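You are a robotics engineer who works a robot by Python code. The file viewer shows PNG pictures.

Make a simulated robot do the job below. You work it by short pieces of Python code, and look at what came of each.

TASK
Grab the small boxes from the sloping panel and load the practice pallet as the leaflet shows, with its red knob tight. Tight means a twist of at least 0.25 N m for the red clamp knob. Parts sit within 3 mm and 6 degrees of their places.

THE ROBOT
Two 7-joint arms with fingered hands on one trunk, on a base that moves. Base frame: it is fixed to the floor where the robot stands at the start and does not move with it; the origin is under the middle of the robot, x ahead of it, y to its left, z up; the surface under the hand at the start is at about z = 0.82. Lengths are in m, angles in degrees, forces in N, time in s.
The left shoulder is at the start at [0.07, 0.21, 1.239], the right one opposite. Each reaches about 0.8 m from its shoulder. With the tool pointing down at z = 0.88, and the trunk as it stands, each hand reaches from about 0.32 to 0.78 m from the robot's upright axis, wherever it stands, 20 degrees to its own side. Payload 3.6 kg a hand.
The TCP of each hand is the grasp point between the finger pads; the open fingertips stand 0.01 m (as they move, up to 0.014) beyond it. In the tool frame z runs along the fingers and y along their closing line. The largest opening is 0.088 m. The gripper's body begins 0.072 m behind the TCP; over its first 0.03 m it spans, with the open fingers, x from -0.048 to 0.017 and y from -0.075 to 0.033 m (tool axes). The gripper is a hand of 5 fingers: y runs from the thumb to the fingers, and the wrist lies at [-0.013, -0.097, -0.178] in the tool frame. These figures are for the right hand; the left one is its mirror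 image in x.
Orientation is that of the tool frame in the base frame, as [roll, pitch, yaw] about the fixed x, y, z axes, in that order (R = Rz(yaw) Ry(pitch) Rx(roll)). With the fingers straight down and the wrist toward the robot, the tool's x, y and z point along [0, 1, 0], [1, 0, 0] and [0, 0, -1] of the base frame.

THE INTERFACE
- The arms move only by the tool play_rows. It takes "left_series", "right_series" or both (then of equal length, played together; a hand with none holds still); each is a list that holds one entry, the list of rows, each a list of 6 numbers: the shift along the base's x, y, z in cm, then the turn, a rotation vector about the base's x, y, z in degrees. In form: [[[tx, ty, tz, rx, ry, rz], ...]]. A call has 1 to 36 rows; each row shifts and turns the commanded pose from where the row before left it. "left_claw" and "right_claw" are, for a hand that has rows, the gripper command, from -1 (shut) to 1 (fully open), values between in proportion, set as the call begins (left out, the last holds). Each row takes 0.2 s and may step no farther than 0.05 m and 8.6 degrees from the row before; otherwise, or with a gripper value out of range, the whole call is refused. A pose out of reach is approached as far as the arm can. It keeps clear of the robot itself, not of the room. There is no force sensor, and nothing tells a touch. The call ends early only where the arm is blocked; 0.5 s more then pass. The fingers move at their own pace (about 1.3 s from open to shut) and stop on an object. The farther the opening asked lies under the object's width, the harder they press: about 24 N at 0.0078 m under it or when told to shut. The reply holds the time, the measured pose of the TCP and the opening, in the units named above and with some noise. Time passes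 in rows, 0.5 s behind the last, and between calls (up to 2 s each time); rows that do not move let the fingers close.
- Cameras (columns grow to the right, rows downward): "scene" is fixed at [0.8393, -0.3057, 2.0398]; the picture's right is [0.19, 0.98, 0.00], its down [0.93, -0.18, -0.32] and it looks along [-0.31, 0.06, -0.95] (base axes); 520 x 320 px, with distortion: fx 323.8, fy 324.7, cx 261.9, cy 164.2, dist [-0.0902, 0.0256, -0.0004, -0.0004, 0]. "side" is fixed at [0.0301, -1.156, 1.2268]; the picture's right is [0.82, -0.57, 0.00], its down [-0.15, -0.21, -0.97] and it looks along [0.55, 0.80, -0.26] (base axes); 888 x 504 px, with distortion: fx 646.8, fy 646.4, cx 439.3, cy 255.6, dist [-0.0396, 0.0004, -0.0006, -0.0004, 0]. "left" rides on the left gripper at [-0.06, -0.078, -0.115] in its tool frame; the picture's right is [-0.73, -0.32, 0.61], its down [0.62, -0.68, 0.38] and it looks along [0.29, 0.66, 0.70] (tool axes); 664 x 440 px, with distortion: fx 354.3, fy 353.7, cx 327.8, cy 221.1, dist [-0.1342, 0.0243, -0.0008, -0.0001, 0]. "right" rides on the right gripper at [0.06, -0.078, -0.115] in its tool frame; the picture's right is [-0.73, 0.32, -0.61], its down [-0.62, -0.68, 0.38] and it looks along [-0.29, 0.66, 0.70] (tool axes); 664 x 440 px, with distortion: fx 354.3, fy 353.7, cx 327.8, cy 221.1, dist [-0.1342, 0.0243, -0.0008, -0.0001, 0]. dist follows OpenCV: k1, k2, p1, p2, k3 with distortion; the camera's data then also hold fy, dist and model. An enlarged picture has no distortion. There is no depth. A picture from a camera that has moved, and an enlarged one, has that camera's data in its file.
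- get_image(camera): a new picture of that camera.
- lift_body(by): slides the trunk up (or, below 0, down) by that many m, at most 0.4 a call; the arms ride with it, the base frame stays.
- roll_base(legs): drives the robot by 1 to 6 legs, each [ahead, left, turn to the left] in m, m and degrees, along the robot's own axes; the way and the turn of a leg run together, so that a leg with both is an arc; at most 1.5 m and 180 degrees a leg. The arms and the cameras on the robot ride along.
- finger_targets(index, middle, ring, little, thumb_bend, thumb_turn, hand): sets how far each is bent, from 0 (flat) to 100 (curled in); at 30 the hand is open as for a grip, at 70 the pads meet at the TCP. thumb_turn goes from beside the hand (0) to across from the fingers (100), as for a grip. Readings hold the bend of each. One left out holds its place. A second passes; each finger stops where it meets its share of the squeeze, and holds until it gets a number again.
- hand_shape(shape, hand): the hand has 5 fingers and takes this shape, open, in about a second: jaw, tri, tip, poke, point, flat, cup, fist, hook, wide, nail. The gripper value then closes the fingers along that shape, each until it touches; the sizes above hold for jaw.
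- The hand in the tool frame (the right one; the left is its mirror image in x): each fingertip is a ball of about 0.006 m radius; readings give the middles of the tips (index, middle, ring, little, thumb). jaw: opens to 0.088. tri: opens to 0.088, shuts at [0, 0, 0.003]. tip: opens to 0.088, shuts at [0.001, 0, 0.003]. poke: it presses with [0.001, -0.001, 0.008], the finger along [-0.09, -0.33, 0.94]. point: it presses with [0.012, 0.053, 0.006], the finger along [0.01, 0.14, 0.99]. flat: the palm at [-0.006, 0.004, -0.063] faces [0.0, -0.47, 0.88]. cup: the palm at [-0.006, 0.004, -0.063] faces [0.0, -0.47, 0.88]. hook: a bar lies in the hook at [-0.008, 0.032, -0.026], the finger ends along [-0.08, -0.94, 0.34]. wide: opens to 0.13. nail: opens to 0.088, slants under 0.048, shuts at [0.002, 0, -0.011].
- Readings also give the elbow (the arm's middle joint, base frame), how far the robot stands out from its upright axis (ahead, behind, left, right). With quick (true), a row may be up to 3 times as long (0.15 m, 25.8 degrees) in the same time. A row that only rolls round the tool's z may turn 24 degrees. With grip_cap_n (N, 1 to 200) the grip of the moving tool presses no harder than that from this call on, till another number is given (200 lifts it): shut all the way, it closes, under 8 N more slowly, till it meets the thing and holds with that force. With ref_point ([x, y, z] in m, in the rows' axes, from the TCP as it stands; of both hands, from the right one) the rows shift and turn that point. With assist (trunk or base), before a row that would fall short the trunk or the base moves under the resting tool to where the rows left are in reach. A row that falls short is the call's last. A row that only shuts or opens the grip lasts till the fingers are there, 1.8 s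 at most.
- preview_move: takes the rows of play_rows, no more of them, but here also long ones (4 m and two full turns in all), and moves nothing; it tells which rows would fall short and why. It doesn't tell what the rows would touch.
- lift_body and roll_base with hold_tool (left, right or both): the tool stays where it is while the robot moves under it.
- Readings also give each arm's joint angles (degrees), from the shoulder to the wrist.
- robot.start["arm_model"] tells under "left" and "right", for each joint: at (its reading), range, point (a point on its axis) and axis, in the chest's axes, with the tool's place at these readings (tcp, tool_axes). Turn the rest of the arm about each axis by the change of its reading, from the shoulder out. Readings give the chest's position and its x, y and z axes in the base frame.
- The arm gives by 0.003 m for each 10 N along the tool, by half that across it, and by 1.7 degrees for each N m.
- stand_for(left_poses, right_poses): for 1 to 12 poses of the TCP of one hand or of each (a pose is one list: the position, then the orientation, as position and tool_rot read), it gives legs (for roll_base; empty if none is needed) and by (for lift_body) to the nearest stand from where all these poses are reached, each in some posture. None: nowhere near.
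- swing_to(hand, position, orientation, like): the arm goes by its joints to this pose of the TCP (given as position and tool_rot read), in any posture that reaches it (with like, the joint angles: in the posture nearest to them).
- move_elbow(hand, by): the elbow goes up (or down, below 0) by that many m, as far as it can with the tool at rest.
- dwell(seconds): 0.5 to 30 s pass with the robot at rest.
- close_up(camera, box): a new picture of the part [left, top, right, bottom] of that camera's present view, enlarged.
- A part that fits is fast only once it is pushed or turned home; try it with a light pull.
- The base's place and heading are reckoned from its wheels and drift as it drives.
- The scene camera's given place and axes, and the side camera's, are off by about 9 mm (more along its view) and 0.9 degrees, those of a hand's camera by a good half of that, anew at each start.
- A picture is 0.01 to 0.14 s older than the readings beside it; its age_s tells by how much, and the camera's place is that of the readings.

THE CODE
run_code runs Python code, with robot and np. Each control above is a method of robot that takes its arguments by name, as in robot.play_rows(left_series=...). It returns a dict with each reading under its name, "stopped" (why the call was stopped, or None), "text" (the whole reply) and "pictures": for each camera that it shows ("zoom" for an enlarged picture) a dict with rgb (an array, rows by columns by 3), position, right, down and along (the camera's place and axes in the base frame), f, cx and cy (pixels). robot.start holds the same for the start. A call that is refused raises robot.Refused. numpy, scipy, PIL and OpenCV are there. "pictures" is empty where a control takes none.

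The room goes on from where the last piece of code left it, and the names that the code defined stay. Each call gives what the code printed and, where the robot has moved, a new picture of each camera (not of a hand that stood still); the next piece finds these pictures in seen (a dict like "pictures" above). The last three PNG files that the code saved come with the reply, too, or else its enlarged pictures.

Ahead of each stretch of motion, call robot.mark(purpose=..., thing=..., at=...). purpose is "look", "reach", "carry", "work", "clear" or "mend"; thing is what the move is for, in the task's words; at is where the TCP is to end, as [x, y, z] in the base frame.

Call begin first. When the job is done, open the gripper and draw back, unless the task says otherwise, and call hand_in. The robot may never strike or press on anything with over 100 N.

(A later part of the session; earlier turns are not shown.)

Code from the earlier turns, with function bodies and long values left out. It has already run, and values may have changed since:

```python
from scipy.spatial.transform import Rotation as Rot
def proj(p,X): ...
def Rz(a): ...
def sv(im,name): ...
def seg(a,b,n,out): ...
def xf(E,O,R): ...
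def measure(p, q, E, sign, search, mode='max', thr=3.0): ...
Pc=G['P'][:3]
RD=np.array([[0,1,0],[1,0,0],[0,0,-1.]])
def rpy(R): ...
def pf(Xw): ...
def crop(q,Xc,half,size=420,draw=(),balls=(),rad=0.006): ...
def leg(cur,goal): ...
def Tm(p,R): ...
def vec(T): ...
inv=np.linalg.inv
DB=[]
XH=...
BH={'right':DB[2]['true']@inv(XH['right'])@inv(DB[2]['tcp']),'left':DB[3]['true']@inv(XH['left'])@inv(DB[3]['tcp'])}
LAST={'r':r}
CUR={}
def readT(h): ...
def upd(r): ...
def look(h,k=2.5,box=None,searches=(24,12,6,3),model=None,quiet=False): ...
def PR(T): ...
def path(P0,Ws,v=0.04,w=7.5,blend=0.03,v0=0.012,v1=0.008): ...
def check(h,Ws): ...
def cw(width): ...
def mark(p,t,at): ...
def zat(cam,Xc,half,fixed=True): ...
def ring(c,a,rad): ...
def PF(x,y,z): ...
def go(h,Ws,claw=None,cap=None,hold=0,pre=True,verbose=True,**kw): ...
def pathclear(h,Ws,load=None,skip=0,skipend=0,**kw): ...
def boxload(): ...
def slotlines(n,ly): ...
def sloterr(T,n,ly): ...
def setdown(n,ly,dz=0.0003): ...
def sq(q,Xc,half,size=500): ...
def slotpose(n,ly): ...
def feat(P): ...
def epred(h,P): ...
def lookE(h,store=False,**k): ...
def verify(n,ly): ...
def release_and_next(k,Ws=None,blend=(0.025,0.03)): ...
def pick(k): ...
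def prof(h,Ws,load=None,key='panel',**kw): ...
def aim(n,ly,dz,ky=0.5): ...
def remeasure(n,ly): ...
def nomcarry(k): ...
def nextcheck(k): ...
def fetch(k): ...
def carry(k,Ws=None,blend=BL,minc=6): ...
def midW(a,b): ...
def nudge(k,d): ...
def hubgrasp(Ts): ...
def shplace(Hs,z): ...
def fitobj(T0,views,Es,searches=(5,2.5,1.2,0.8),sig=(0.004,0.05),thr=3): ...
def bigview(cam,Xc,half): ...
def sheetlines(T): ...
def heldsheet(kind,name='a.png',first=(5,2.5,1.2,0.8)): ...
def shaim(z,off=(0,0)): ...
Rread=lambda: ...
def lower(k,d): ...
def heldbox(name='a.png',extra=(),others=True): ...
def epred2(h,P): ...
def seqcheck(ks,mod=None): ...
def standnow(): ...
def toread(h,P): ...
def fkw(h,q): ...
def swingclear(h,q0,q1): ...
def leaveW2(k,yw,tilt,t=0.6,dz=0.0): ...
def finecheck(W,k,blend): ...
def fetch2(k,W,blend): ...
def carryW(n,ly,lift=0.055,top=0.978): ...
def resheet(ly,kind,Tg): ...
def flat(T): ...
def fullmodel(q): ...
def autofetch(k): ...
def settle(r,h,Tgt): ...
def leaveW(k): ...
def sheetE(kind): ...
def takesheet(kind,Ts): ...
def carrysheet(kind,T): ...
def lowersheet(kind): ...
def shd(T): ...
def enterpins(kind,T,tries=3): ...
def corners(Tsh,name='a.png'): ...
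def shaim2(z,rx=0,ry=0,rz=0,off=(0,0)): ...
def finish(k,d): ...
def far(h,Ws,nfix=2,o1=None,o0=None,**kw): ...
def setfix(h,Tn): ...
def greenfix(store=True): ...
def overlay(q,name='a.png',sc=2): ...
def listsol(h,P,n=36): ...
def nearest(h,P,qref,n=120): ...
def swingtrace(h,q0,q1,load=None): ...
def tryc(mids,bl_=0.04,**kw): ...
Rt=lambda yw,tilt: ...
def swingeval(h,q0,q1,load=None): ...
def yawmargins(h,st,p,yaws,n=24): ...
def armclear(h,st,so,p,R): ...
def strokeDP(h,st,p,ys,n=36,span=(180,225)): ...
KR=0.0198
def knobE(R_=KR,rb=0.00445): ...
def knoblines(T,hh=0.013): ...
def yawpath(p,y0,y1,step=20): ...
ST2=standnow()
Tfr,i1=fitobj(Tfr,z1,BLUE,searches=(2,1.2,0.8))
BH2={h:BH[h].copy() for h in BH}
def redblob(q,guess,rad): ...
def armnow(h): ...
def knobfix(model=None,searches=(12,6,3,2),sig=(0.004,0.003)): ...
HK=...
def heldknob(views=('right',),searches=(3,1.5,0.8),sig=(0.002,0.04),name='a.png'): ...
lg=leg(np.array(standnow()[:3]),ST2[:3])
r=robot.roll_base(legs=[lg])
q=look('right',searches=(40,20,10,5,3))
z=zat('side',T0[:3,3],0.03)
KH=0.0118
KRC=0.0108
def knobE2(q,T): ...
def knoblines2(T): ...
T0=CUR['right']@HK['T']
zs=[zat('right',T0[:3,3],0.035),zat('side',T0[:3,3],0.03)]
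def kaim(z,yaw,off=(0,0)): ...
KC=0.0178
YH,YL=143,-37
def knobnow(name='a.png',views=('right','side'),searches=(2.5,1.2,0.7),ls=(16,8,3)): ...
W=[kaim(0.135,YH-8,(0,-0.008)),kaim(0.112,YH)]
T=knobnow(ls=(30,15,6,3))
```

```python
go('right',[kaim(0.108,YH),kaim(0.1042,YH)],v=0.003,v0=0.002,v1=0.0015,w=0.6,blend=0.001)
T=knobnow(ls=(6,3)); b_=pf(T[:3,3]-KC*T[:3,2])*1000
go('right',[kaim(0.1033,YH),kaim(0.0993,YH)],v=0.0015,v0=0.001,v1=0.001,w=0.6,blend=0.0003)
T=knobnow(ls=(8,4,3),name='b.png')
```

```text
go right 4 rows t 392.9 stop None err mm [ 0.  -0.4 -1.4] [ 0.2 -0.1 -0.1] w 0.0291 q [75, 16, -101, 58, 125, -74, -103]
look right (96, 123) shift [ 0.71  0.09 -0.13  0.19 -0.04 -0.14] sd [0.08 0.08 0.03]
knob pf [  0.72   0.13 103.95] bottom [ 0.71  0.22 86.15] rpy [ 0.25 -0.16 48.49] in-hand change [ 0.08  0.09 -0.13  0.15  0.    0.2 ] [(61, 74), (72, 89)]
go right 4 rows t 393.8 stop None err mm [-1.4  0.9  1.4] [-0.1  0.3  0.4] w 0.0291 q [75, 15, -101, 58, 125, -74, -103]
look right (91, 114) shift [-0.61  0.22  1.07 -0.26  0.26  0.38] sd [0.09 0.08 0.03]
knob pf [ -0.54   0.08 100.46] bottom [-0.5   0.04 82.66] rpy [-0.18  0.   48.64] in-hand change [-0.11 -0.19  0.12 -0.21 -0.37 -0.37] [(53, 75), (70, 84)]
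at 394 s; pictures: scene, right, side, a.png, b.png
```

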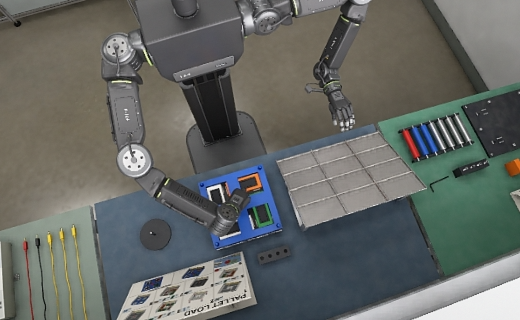

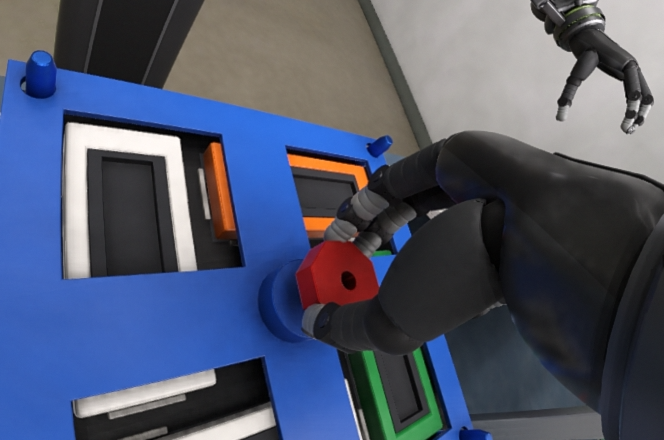

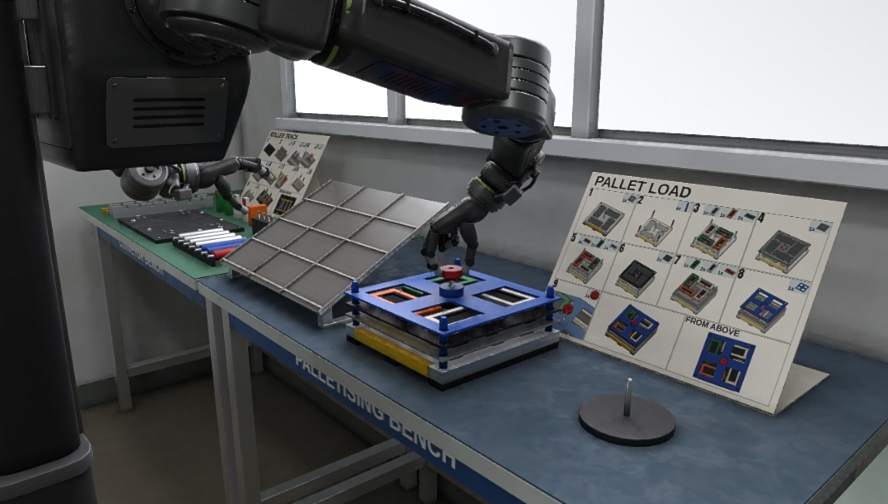

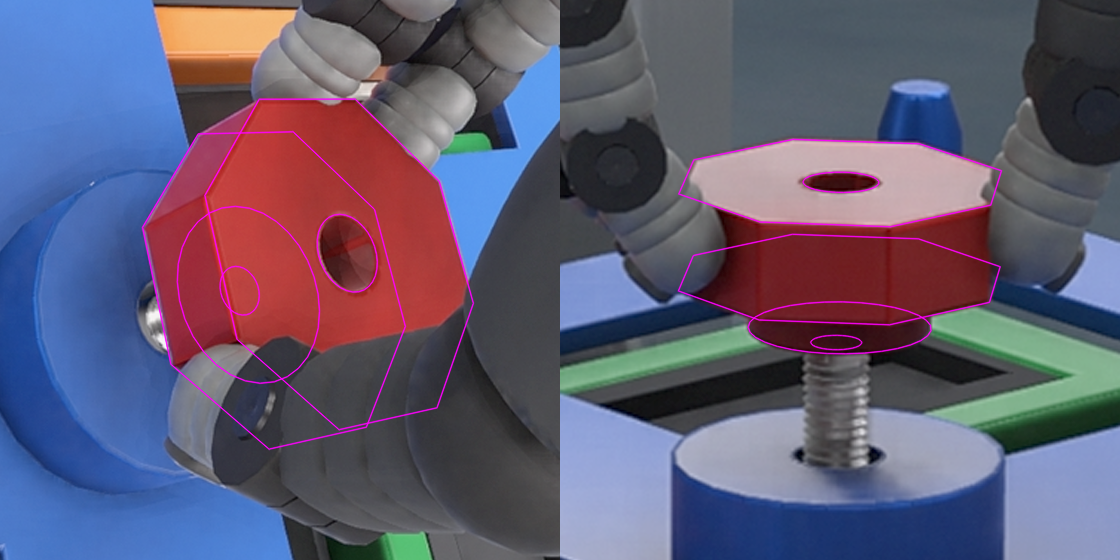

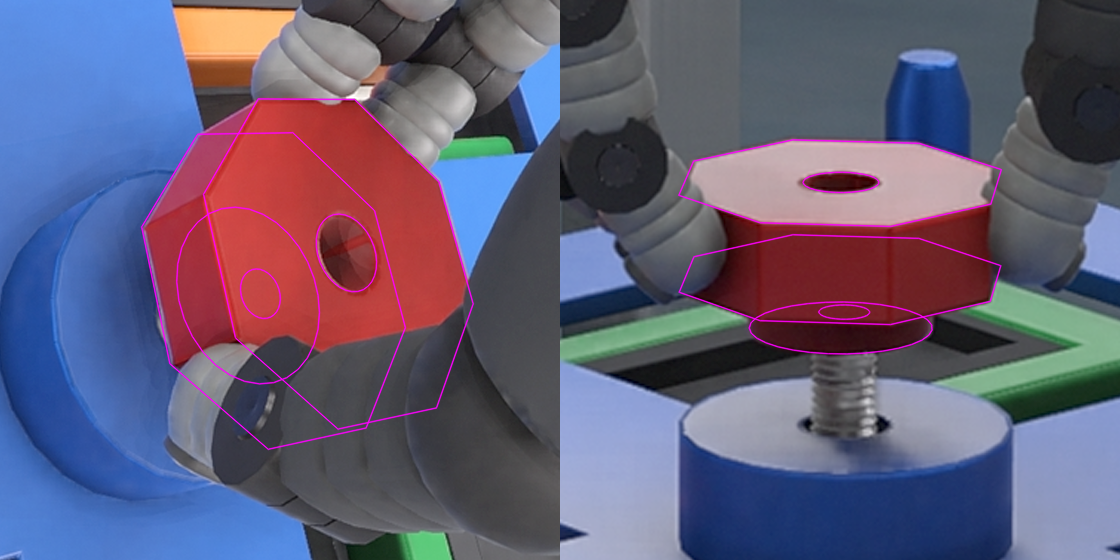

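```python
go('right',[kaim(0.0980,YH,(-0.0001,0))],v=0.001,v0=0.001,v1=0.001,w=0.6)
T=knobnow(ls=(8,4,3))
```

```text
go right 3 rows t 394.6 stop None err mm [-0.5  0.4 -0.1] [ 0.3 -0.2 -0.1] w 0.0291 q [75, 16, -101, 57, 125, -74, -104]
look right (91, 114) shift [ 0.24  0.13  0.26  0.29 -0.2  -0.12] sd [0.08 0.08 0.03]
knob pf [ 0.17  0.07 98.45] bottom [ 0.14  0.11 80.65] rpy [ 0.15 -0.01 48.07] in-hand change [ 0.   -0.03  0.16  0.1   0.34 -0.07] [(59, 76), (70, 83)]
at 395 s; pictures: scene, side, a.png
```

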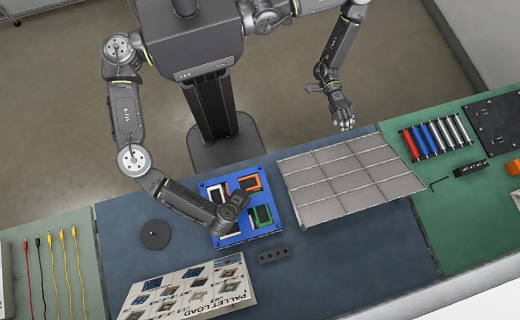

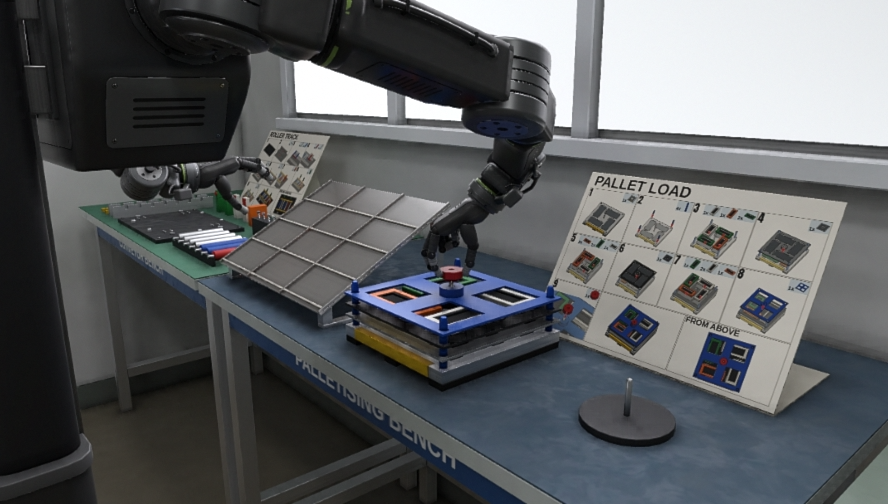

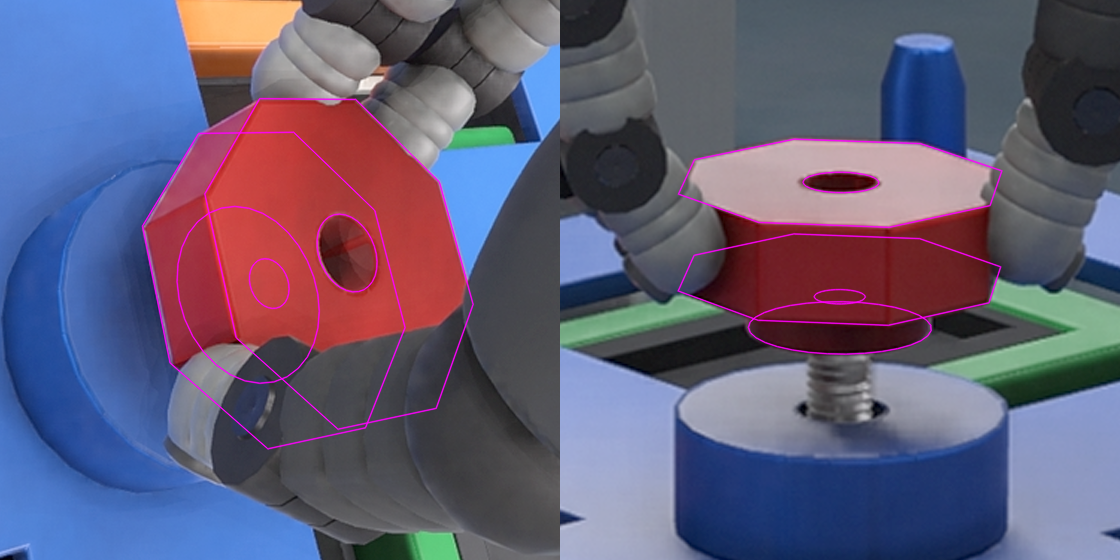

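```python
go('right',[kaim(0.0950,YH)],v=0.0012,v0=0.0012,v1=0.0012,w=0.6)
T=knobnow(ls=(10,5,3))
```

```text
go right 3 rows t 395.7 stop None err mm [0.8 0.6 0.2] [ 0.1  0.1 -0.1] w 0.0291 q [74, 15, -101, 57, 125, -74, -104]
look right (92, 111) shift [ 0.19 -0.02 -1.06  0.09  0.12 -0.11] sd [0.08 0.07 0.03]
knob pf [ 0.09  0.02 93.62] bottom [ 0.03 -0.02 75.82] rpy [ 0.03  0.21 48.27] in-hand change [-0.04  0.12 -0.33 -0.11  0.2   0.2 ] [(62, 75), (68, 84)]
at 396 s; pictures: scene, right, side, a.png
```

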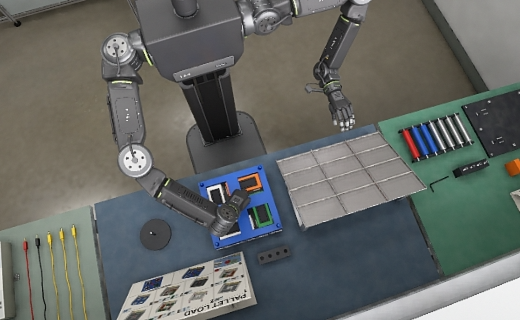

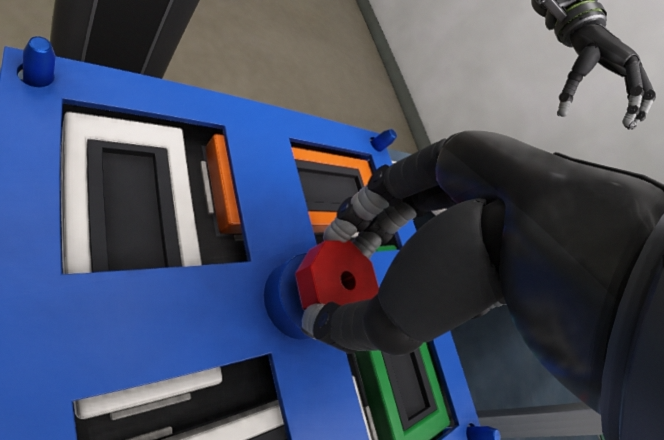

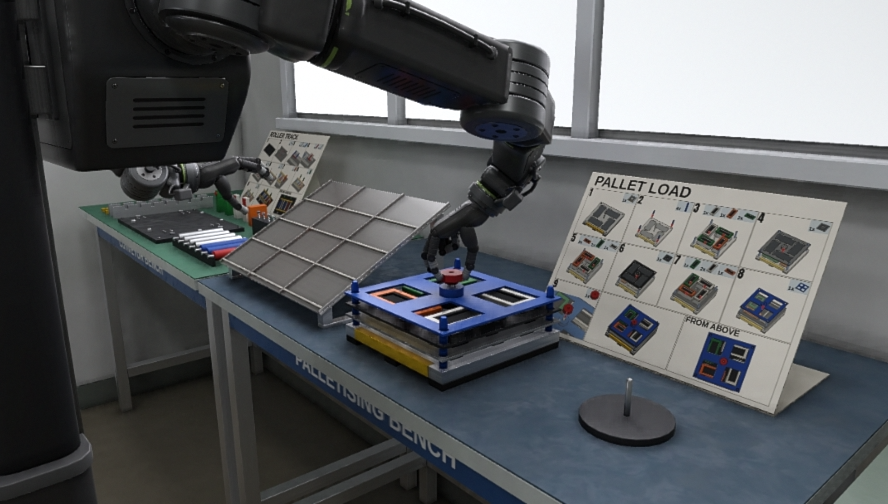

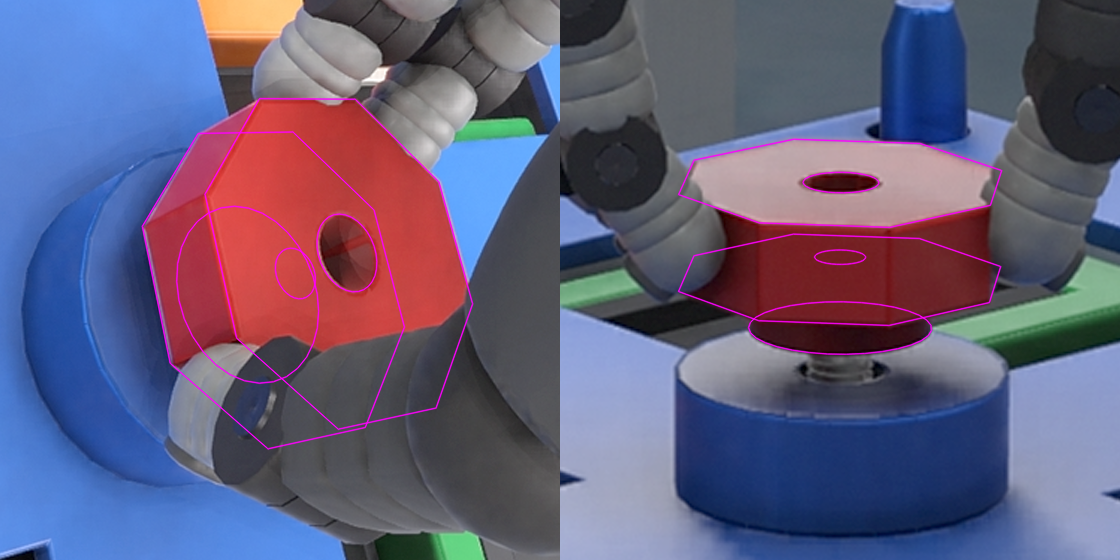

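```python
go('right',[kaim(0.0911,YH)],v=0.001,v0=0.001,v1=0.001,w=0.6)
T=knobnow(ls=(10,5,3))
```

```text
go right 3 rows t 396.5 stop None err mm [0.3 0.5 3.1] [-0.1  0.2 -0.1] w 0.0294 q [74, 15, -101, 56, 124, -74, -104]
look right (90, 111) shift [-0.11 -0.01  1.99 -0.08  0.09 -0.12] sd [0.08 0.07 0.03]
knob pf [ 0.06 -0.02 93.57] bottom [ 0.01 -0.06 75.77] rpy [ 0.03  0.2  48.08] in-hand change [ 0.11 -0.13  0.48  0.01  0.08 -0.18] [(55, 75), (68, 82)]
at 396 s; pictures: scene, side, a.png
```

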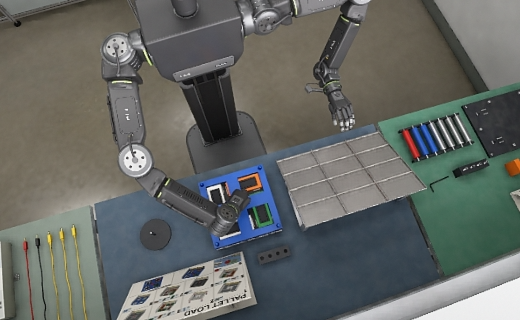

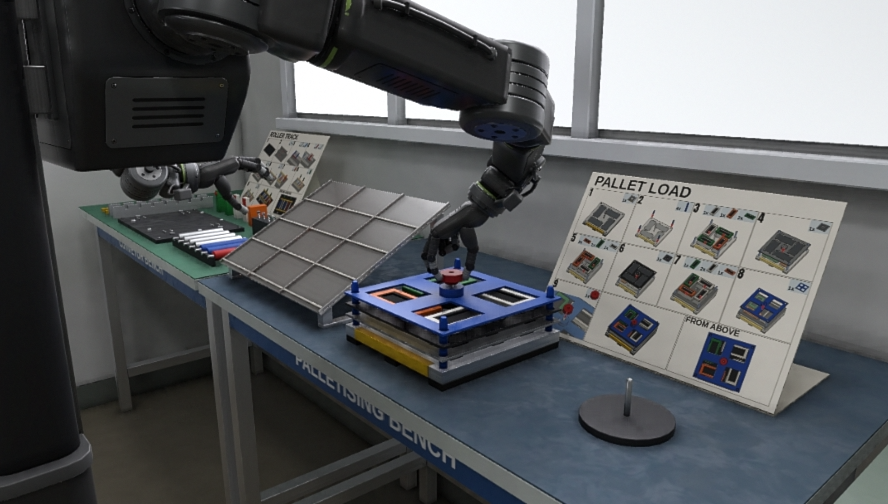

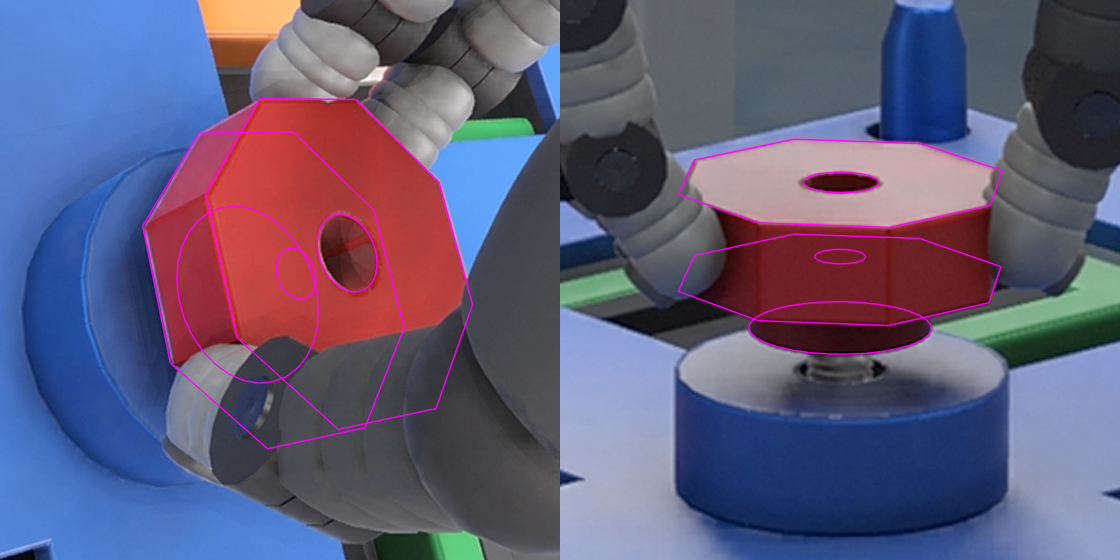

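```python
AX=PF(0,0,0)
def handyaw(): R=CUR['right'][:3,:3]; return np.degrees(np.arctan2(R[1,1],R[0,1]))
def turnW(deg,dz=0.0,shift=(0,0,0),step=20):
    c=PR(CUR['right']); n=max(1,int(np.ceil(abs(deg)/step))); W=[]
    for i in range(1,n+1):
        Rr=Rz(deg*i/n); d=c[0]-AX; W.append((AX+Rr@d+np.array([0,0,dz])*i/n+np.array(shift)*i/n,Rr@c[1]))
    return W
for d_ in [x for x in DB if x['h']=='right' and x['st']==4]:
    t=d_['true']@inv(XH['right']); print(np.round(t[:3,3],3),np.round((t[:3,3]-d_['tcp'][:3,3])*1000,1))
KLOG=[(0,75.77,48.08,handyaw())]
mark('work','red knob',CUR['right'][:3,3])
go('right',turnW(-180),v=0.04,w=8.4,v0=0.02,v1=0.02,blend=0.0)
T=knobnow(ls=(24,12,6,3),searches=(4,2.5,1.2,0.7)); print(handyaw(),(CUR['right'][:3,3]-readT('right')[:3,3])*1000,LAST['r']['right_fingertips'])
```

```text
[ 0.652 -0.447  1.076] [-1.4 -5.9  0.4]
[ 0.607 -0.35   0.964] [ 0.4 -6.8  1.1]
[ 0.608 -0.349  0.955] [ 0.7 -6.1  2.1]
[ 0.607 -0.349  0.951] [ 1.1 -7.1  1.2]
[ 0.607 -0.349  0.949] [ 1.3 -6.9  1.8]
[ 0.607 -0.349  0.944] [ 0.2 -7.3  0.2]
[ 0.607 -0.349  0.944] [ 0.2 -7.4  0.1]
go right 23 rows t 401.6 stop None err mm [ 1.8 -0.2 -0.7] [ 0.4 -0.   0.1] w 0.0296 q [88, 2, -127, 87, 62, -81, 142]
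look right (89, 111) shift [ 0.03  0.43 -1.01  0.37  0.11  0.17] sd [0.08 0.08 0.03]
knob pf [ 0.37  0.21 92.84] bottom [ 0.38  0.06 75.04] rpy [   0.38   -0.31 -131.18] in-hand change [-0.11  0.39  0.3   0.68 -0.71  0.57] [(61, 73), (76, 92)]
-36.95530744898905 [-1.7183 -5.9958  0.5128] [[0.0071, 0.0188, 0.0029], [-0.0067, 0.0224, 0.0033], [-0.0209, -0.0034, -0.0552], [-0.0312, -0.0049, -0.0586], [0.0001, -0.0223, 0.0017]]
at 402 s; pictures: scene, right, side, a.png
```

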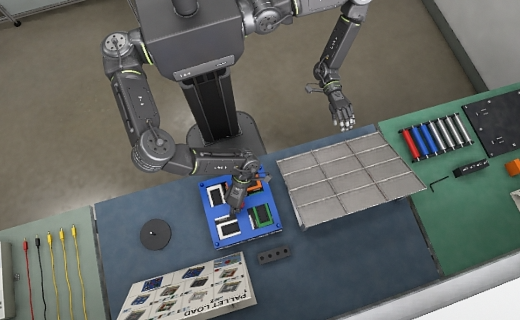

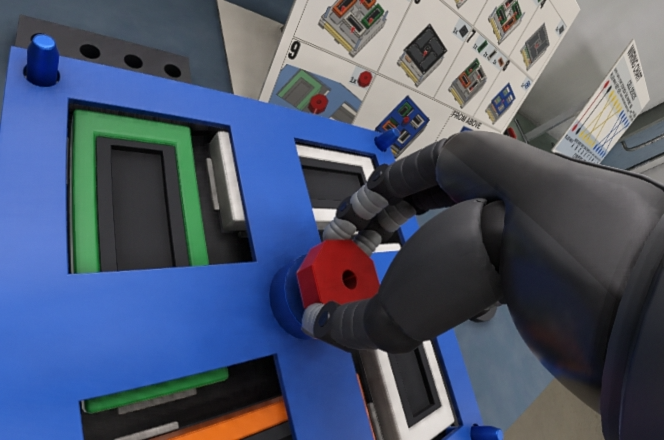

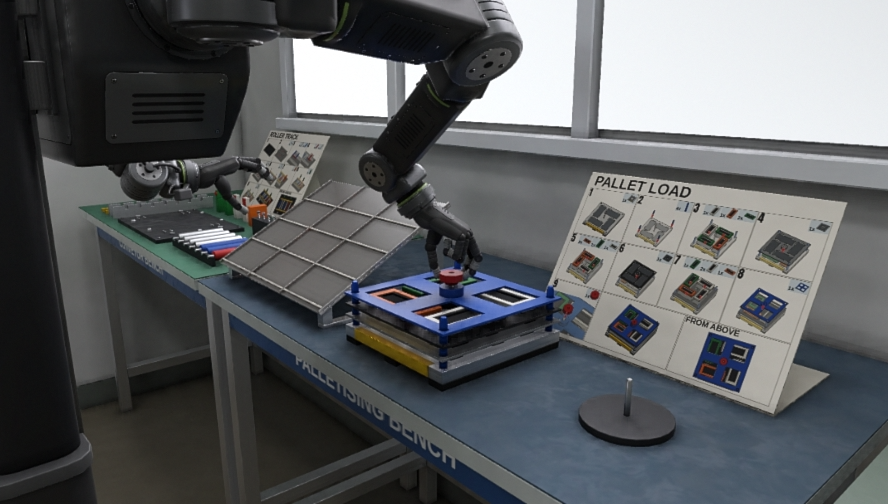

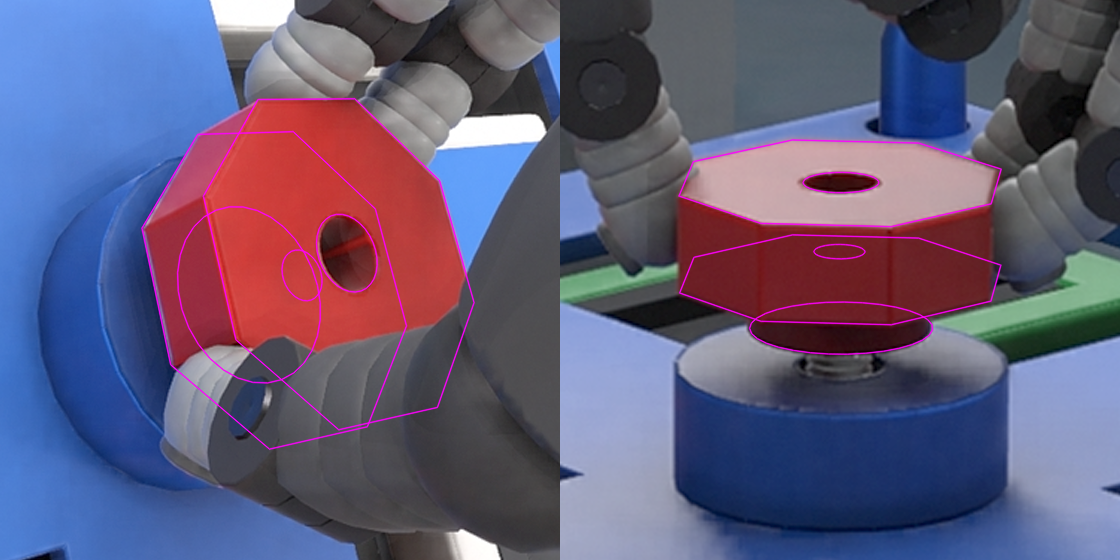

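```python
KLOG.append((180,75.04,-131.18,handyaw())); TKn=T.copy()
BACK=np.array([3,7,14,18,20,20,20,20,20,17,11,7,3.]); FWD=np.array([4,8]+[12]*13+[8,4.])
def rollrows(prof,total): return [[0,0,0,0,0,float(x*total/prof.sum())] for x in prof]
def play(rows,claw,Tgt,pre=None):
    t=robot.preview_move(right_series=[pre or rows])['text'].split('\n')[0]
    if 'every row' not in t: raise RuntimeError(t)
    r=robot.play_rows(right_series=[rows],right_claw=float(claw)); LAST['r']=r; CUR['right']=Tgt
    print('t',r['time'],'stop',r['stopped'],'w',r['right_width'],'q',np.round(r['right_joint angles']).astype(int).tolist())
    if r['stopped']: raise RuntimeError(r['text'][:500])
    return r
def knobfit(Tg,views=('right','side'),searches=(3,1.5,0.8),name='a.png'):
    zs=[zat(v,Tg[:3,3],0.035 if v=='right' else 0.03) for v in views]
    T,ik=fitobj(Tg,zs,knobE2,searches=searches,sig=(0.002,0.03) if True else None)
    print('knob top',np.round(pf(T[:3,3])*1000,2),'rpy',np.round(rpy(T[:3,:3]),2),ik,'| hand yaw',round(handyaw(),2),'tcp',np.round(pf(CUR['right'][:3,3])*1000,1),'tilt',np.round(np.degrees(CUR['right'][:2,2]),2))
    sv(np.hstack([crop(z,T[:3,3]-[0,0,0.012],0.036,480,draw=knoblines2(T)[::2]) for z in zs]),name); return T
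Z0=[0.]*6
c=Tm(CUR['right'][:3,3]-[0,0,0.0017],CUR['right'][:3,:3]); y0=handyaw(); y1=145.0
goal=Tm(np.r_[AX[:2]+[0.0011,-0.0005],TKn[2,3]-0.0034],Rz(y1)@RD)
rows=rollrows(BACK,y1-y0); sh=(goal[:3,3]-c[:3,3]-[0.0023,-0.001,0.0007])*100
lev=Rot.from_matrix(Rz(y0)@RD@c[:3,:3].T).as_rotvec(degrees=True); print(sh,lev)
for i in(0,1): rows[i][:3]=list(map(float,sh/2)); rows[i][3]=float(lev[0]/2); rows[i][4]=float(lev[1]/2)
mark('work','red knob',goal[:3,3])
play([Z0]+rows,cw(0.052),goal,pre=rows+rollrows(FWD,-180))
q=look('right',searches=(24,12,6,3)); TKn=knobfit(TKn)
```

```text
[-0.367  -0.2895  0.0149] [0.3579 0.2534 0.0005]
t 406.4 stop None w 0.0525 q [84, 9, -125, 54, -32, 68, 65]
look right (89, 111) shift [-2.34  0.45  0.63  0.33  0.17 -0.01] sd [0.08 0.08 0.03]
knob top [ 0.04  0.07 92.92] rpy [  -0.13   -0.27 -130.83] [(74, 91), (71, 96)] | hand yaw 144.99 tcp [-1.2  0.1 90.1] tilt [-0.17  0.33]
at 406 s; pictures: scene, right, side, a.png
```

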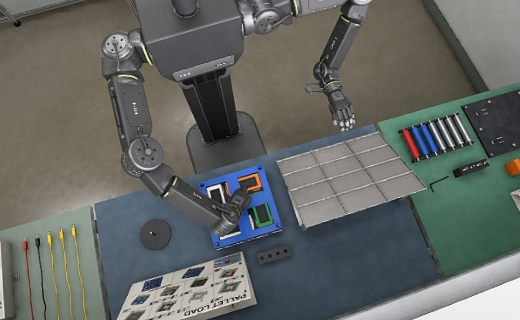

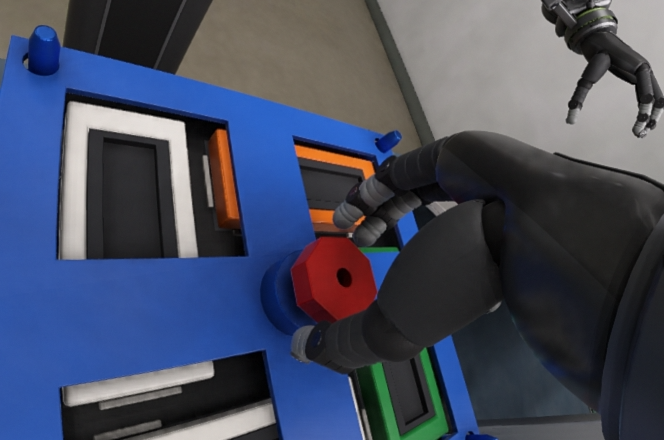

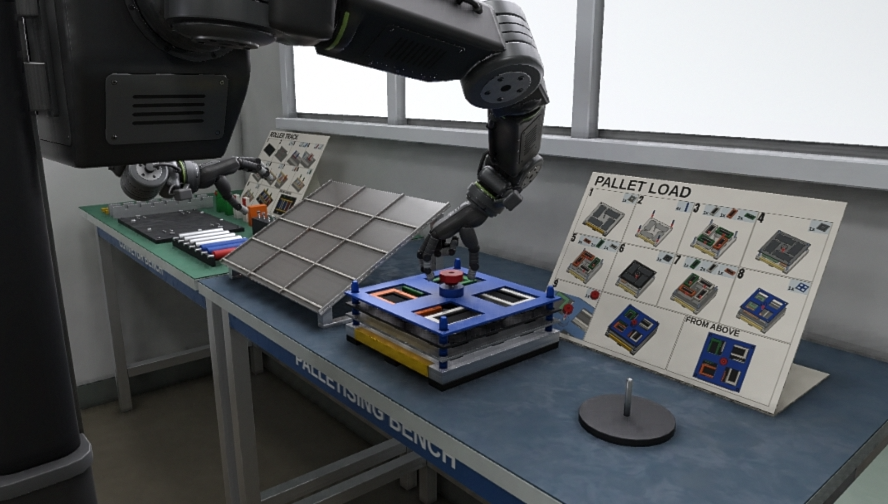

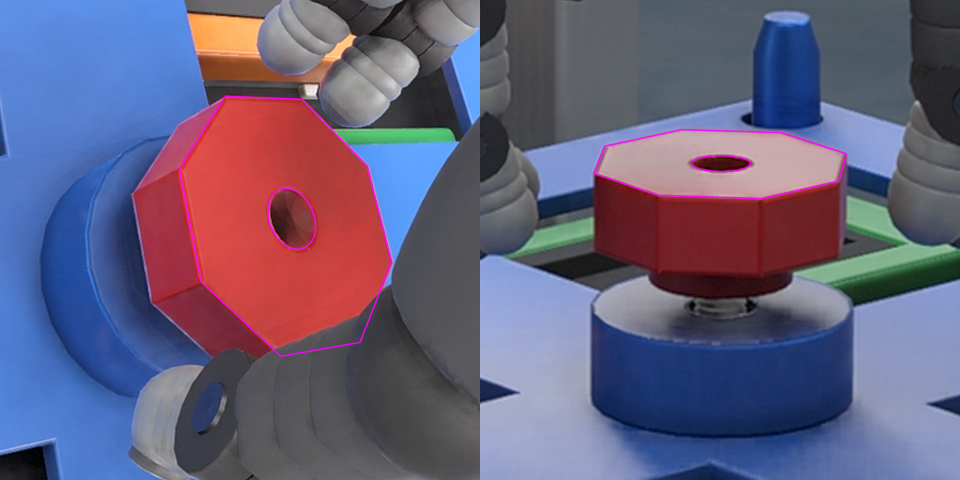

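```python
print((CUR['right'][:3,3]-readT('right')[:3,3])*1000)
def drive(deg=-180,prof=FWD,aim=(0,0)):
    global TKn
    c=CUR['right']; tgt=np.r_[AX[:2]+aim,TKn[2,3]-0.0033]; sh=(tgt-c[:3,3])
    first=[[float(x*100) for x in sh]+[0,0,0]] if np.linalg.norm(sh)>0.0009 else []
    if not first: tgt=c[:3,3]
    rows=rollrows(prof,deg); y0=handyaw()
    play(first+[Z0]*(1 if not first else 3)+rows,cw(0.025),Tm(tgt,Rz(deg)@c[:3,:3]),pre=first+rows)
    q=look('right',searches=(24,12,6,3))
    Tg=Tm(TKn[:3,3]+[0,0,0.0015*deg/360],Rz(deg)@flat(TKn)[:3,:3]); Tprev=TKn
    TKn=knobfit(Tg,searches=(5,3,1.5,0.8)); print('knob lag',np.round(vec(inv(Tg)@TKn),2),'tips',np.round(np.array(LAST['r']['right_fingertips'])[[0,1,4]]*1000,1).tolist(),'true-read',np.round((CUR['right'][:3,3]-readT('right')[:3,3])*1000,1))
mark('work','red knob',CUR['right'][:3,3]); drive()
```

```text
[-0.4256 -5.7381  0.994 ]
t 411.4 stop None w 0.0296 q [88, 4, -126, 89, 60, -82, 141]
look right (90, 111) shift [-0.6   0.18 -0.71 -0.09  0.2  -0.23] sd [0.07 0.07 0.03]
knob top [ 0.36  0.18 92.2 ] rpy [-0.19  0.36 46.37] [(67, 81), (75, 89)] | hand yaw -35.23 tcp [-0.6  0.2 88.9] tilt [-0.04 -0.42]
knob lag [ 0.31 -0.14  0.03 -0.18  0.36 -2.79] tips [[9.8, 20.7, 3.0], [-6.0, 21.6, 3.4], [2.6, -21.8, 1.8]] true-read [-0.3 -6.9  2.2]
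at 411 s; pictures: scene, right, side, a.png
```

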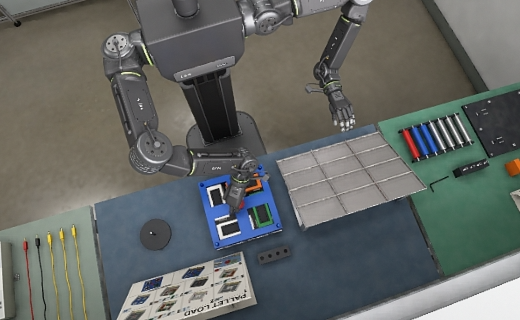

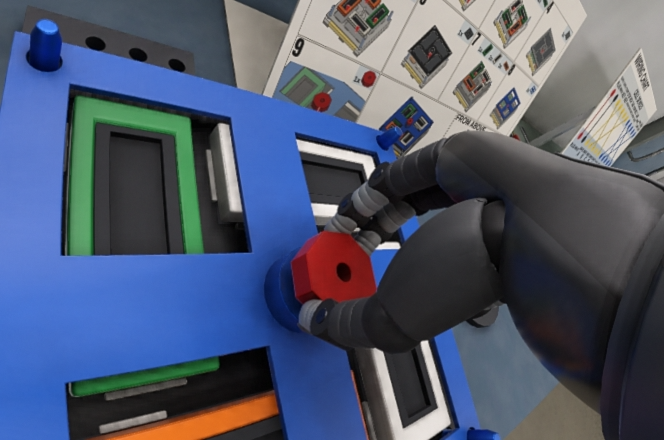

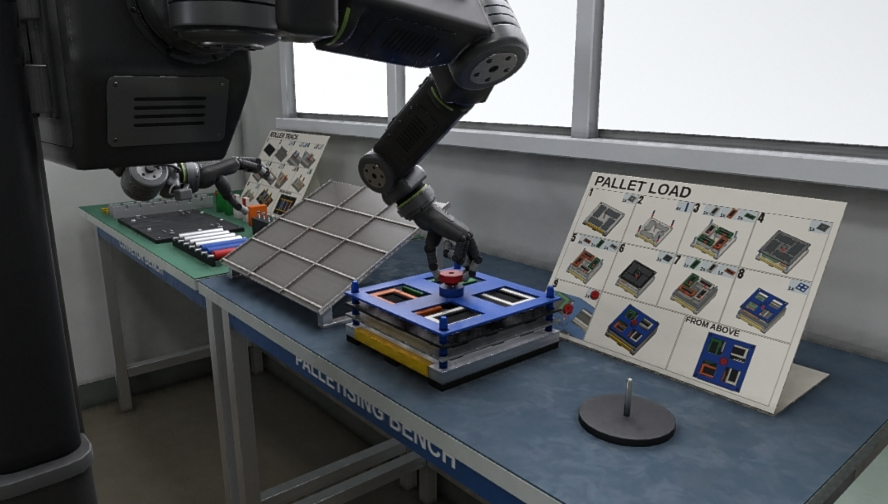

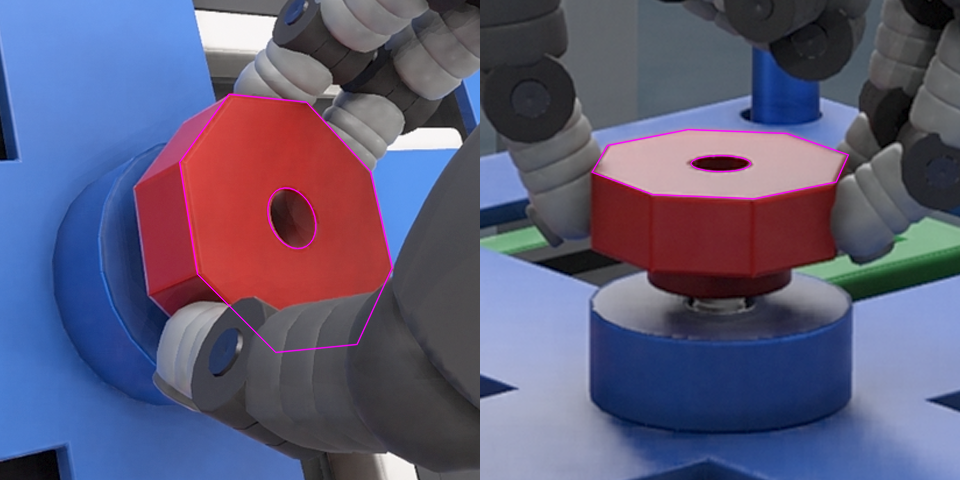

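```python
def back(y1=146.0,nextdeg=-180,prof=FWD):
    global TKn
    c=CUR['right']; y0=handyaw(); rows=rollrows(BACK,y1-y0); dz=float(np.clip(TKn[2,3]-0.0035-c[2,3],-0.0012,0.0005)); dz=min(dz,-0.0004)
    rows[0][2]=dz*100
    play([Z0]+rows,cw(0.052),Tm(c[:3,3]+[0,0,dz],Rz(y1-y0)@c[:3,:3]),pre=rows+(rollrows(prof,nextdeg) if nextdeg else []))
    q=look('right',searches=(24,12,6,3)); Tp=TKn; TKn=knobfit(flat(TKn)); print('knob moved while open',np.round(vec(inv(Tp)@TKn),2))
def drive(deg=-180,prof=FWD,claw=0.025):
    global TKn
    c=CUR['right']; tgt=np.r_[AX[:2],TKn[2,3]-0.0033]; sh=(tgt-c[:3,3])
    first=[[float(x*100) for x in sh]+[0,0,0]] if np.linalg.norm(sh)>0.0016 else []
    if not first: tgt=c[:3,3]
    rows=rollrows(prof,deg)
    play(first+[Z0]*(1 if not first else 3)+rows,cw(claw),Tm(tgt,Rz(deg)@c[:3,:3]),pre=first+rows)
    q=look('right',searches=(24,12,6,3))
    Tg=Tm(TKn[:3,3]+[0,0,0.0015*deg/360],Rz(deg)@flat(TKn)[:3,:3])
    TKn=knobfit(Tg,searches=(5,3,1.5,0.8)); lag=vec(inv(Tg)@TKn); print('knob lag',np.round(lag,2),'tips',np.round(np.array(LAST['r']['right_fingertips'])[[0,1,4]]*1000,1).tolist()); return lag
for i in range(3):
    mark('work','red knob',CUR['right'][:3,3]); back(); lag=drive()
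    if abs(lag[2])>0.25 or abs(lag[5])>8: print('check'); break
```

```text
t 416.3 stop None w 0.0534 q [82, 9, -121, 52, -36, 70, 65]
look right (81, 109) shift [ 0.36 -0.64  0.63 -0.11  0.14  0.26] sd [0.08 0.08 0.03]
knob top [ 0.06  0.03 92.3 ] rpy [ 0.23  0.1  45.53] [(75, 91), (90, 111)] | hand yaw 146.26 tcp [-0.3 -0.4 89.1] tilt [-0.11  0.3 ]
knob moved while open [-0.32  0.09  0.1   0.42 -0.26 -0.85]
t 421.3 stop None w 0.0289 q [87, 4, -125, 89, 59, -81, 140]
look right (91, 112) shift [ 0.2   0.56 -0.4  -0.27  0.16  0.16] sd [0.08 0.08 0.03]
knob top [ 0.3   0.23 91.58] rpy [   0.08   -0.37 -134.01] [(67, 80), (81, 96)] | hand yaw -33.57 tcp [-0.   0.1 88.7] tilt [-0.04 -0.57]
knob lag [-0.31 -0.    0.03  0.08 -0.37  0.46] tips [[8.8, 20.6, 4.3], [-7.2, 21.3, 4.1], [1.2, -22.9, 2.8]]
t 425.9 stop None w 0.053 q [82, 9, -122, 52, -34, 70, 65]
look right (84, 109) shift [ 0.12 -0.02  0.4  -0.14  0.35 -0.07] sd [0.08 0.08 0.04]
knob top [ 0.05  0.02 91.67] rpy [  -0.2    -0.26 -134.56] [(79, 98), (93, 109)] | hand yaw 145.92 tcp [ 0.1  0.1 88.5] tilt [-0.31  0.43]
knob moved while open [ 0.33  0.    0.09 -0.28  0.11 -0.55]
t 430.9 stop None w 0.0295 q [87, 4, -125, 89, 59, -81, 140]
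look right (84, 111) shift [-0.83 -0.29 -0.27  0.14  0.5  -0.11] sd [0.08 0.08 0.03]
knob top [ 0.32  0.23 90.94] rpy [-0.04  0.41 44.67] [(69, 80), (93, 107)] | hand yaw -34.19 tcp [-0.8 -0.1 88.2] tilt [-0.19 -0.29]
knob lag [ 0.34 -0.01  0.02 -0.03  0.41 -0.77] tips [[7.8, 20.7, 3.3], [-7.0, 21.0, 3.3], [1.6, -21.7, 2.4]]
t 435.6 stop None w 0.0534 q [82, 9, -123, 52, -34, 69, 64]
look right (85, 109) shift [ 0.8  -0.33  0.22  0.18  0.43 -0.02] sd [0.08 0.08 0.03]
knob top [ 0.03  0.04 91.03] rpy [ 0.28  0.32 43.9 ] [(81, 99), (91, 106)] | hand yaw 145.98 tcp [ 0.  -0.5 87.7] tilt [-0.24  0.47]
knob moved while open [-0.34  0.03  0.09  0.32 -0.1  -0.78]
t 440.6 stop None w 0.0295 q [87, 4, -125, 89, 59, -82, 140]
look right (86, 108) shift [-0.46  0.8  -0.13  0.15  0.13 -0.15] sd [0.08 0.07 0.03]
knob top [ 0.3   0.2  90.34] rpy [   0.12   -0.4  -135.87] [(68, 80), (91, 104)] | hand yaw -34.17 tcp [-0.4  0.3 87.5] tilt [ 0.11 -0.32]
knob lag [-0.31  0.04  0.06  0.12 -0.4   0.23] tips [[8.3, 20.5, 3.1], [-6.8, 20.9, 2.7], [1.2, -21.8, 2.1]]
at 441 s; pictures: scene, side, a.png
```

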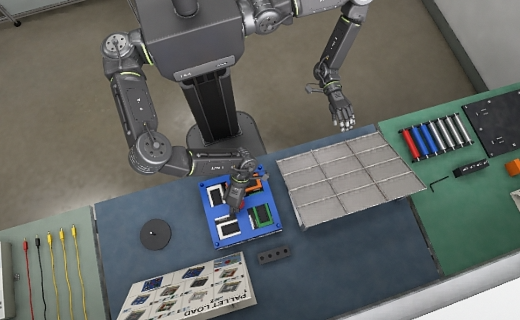

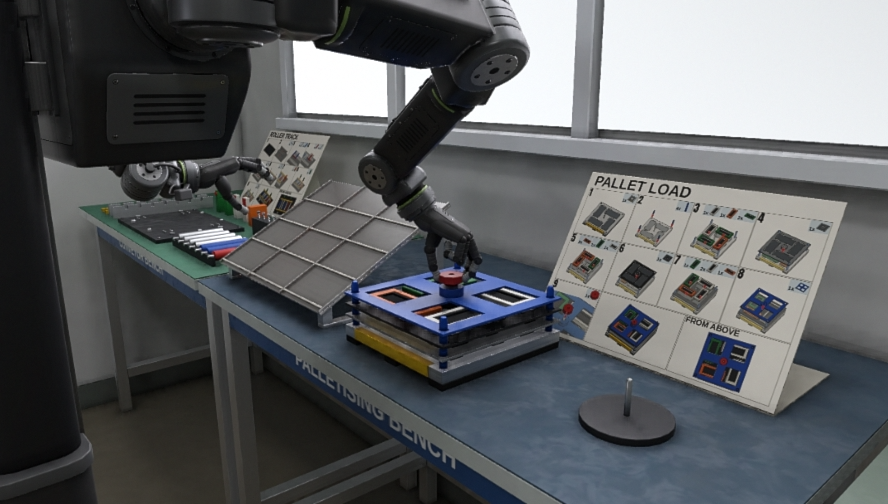

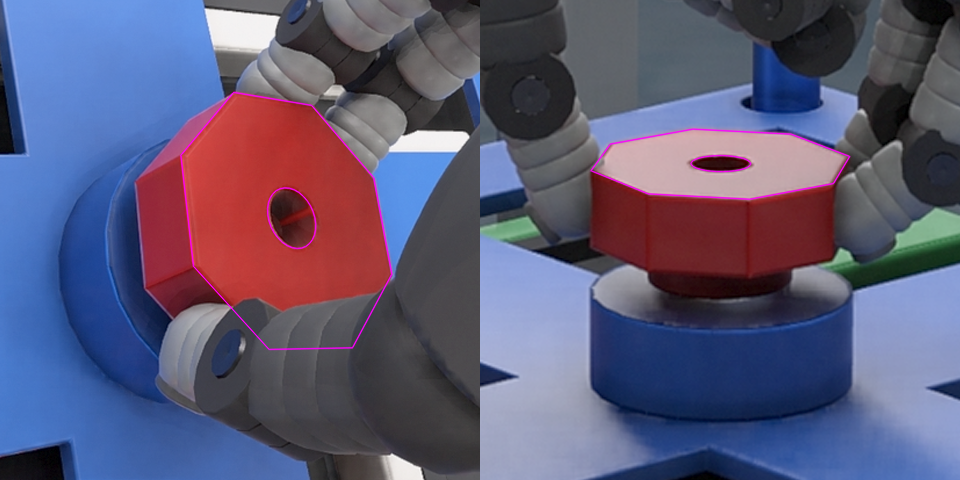

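```python
def gap(name='a.png'):
    X=PF(0,0,0.072); z=zat('side',X,0.02); v=z['position']-X; v[2]=0; v/=np.linalg.norm(v); w=np.cross([0,0,1],v)
    def arcz(c,r,zg,mode,sg,th0=0.7):
        th=np.linspace(-th0,th0,21)[:,None]; E=np.c_[np.r_[c[:2],zg]+r*(np.cos(th)*v+np.sin(th)*w),-np.sin(th)*v+np.cos(th)*w,np.tile([0,0,1.],(21,1))]
        m,n,ok=measure(z,z,E,sg,5,mode,thr=2); d=((proj(z,E[:,:3]+[0,0,0.001])-proj(z,E[:,:3]))*n).sum(1)
        return (zg-Pc[2])*1000+float(np.median((((m-proj(z,E[:,:3]))*n).sum(1)/d)[ok]))
    kb=arcz(TKn[:3,3],KRC,TKn[2,3]-KC,'blue',-1); ht=arcz(Tfr[:3,3],0.01975,Pc[2]+0.0708,'max',1); hb=arcz(Tfr[:3,3],0.01975,Pc[2]+0.0564,'max',-1)
    print('collar bottom %.2f hub top %.2f frame top %.2f gap %.2f'%(kb,ht,hb,kb-ht))
    zz=np.array([0,0,1.]); sv(crop(z,X,0.028,900,draw=[ring(np.r_[TKn[:2,3],Pc[2]+ht/1000],zz,KRC),ring(np.r_[Tfr[:2,3],Pc[2]+ht/1000],zz,0.01975)])[100:800],name); return kb-ht
gap()
```

```text
collar bottom 72.50 hub top 70.05 frame top 56.38 gap 2.45
at 441 s; pictures: a.png
```

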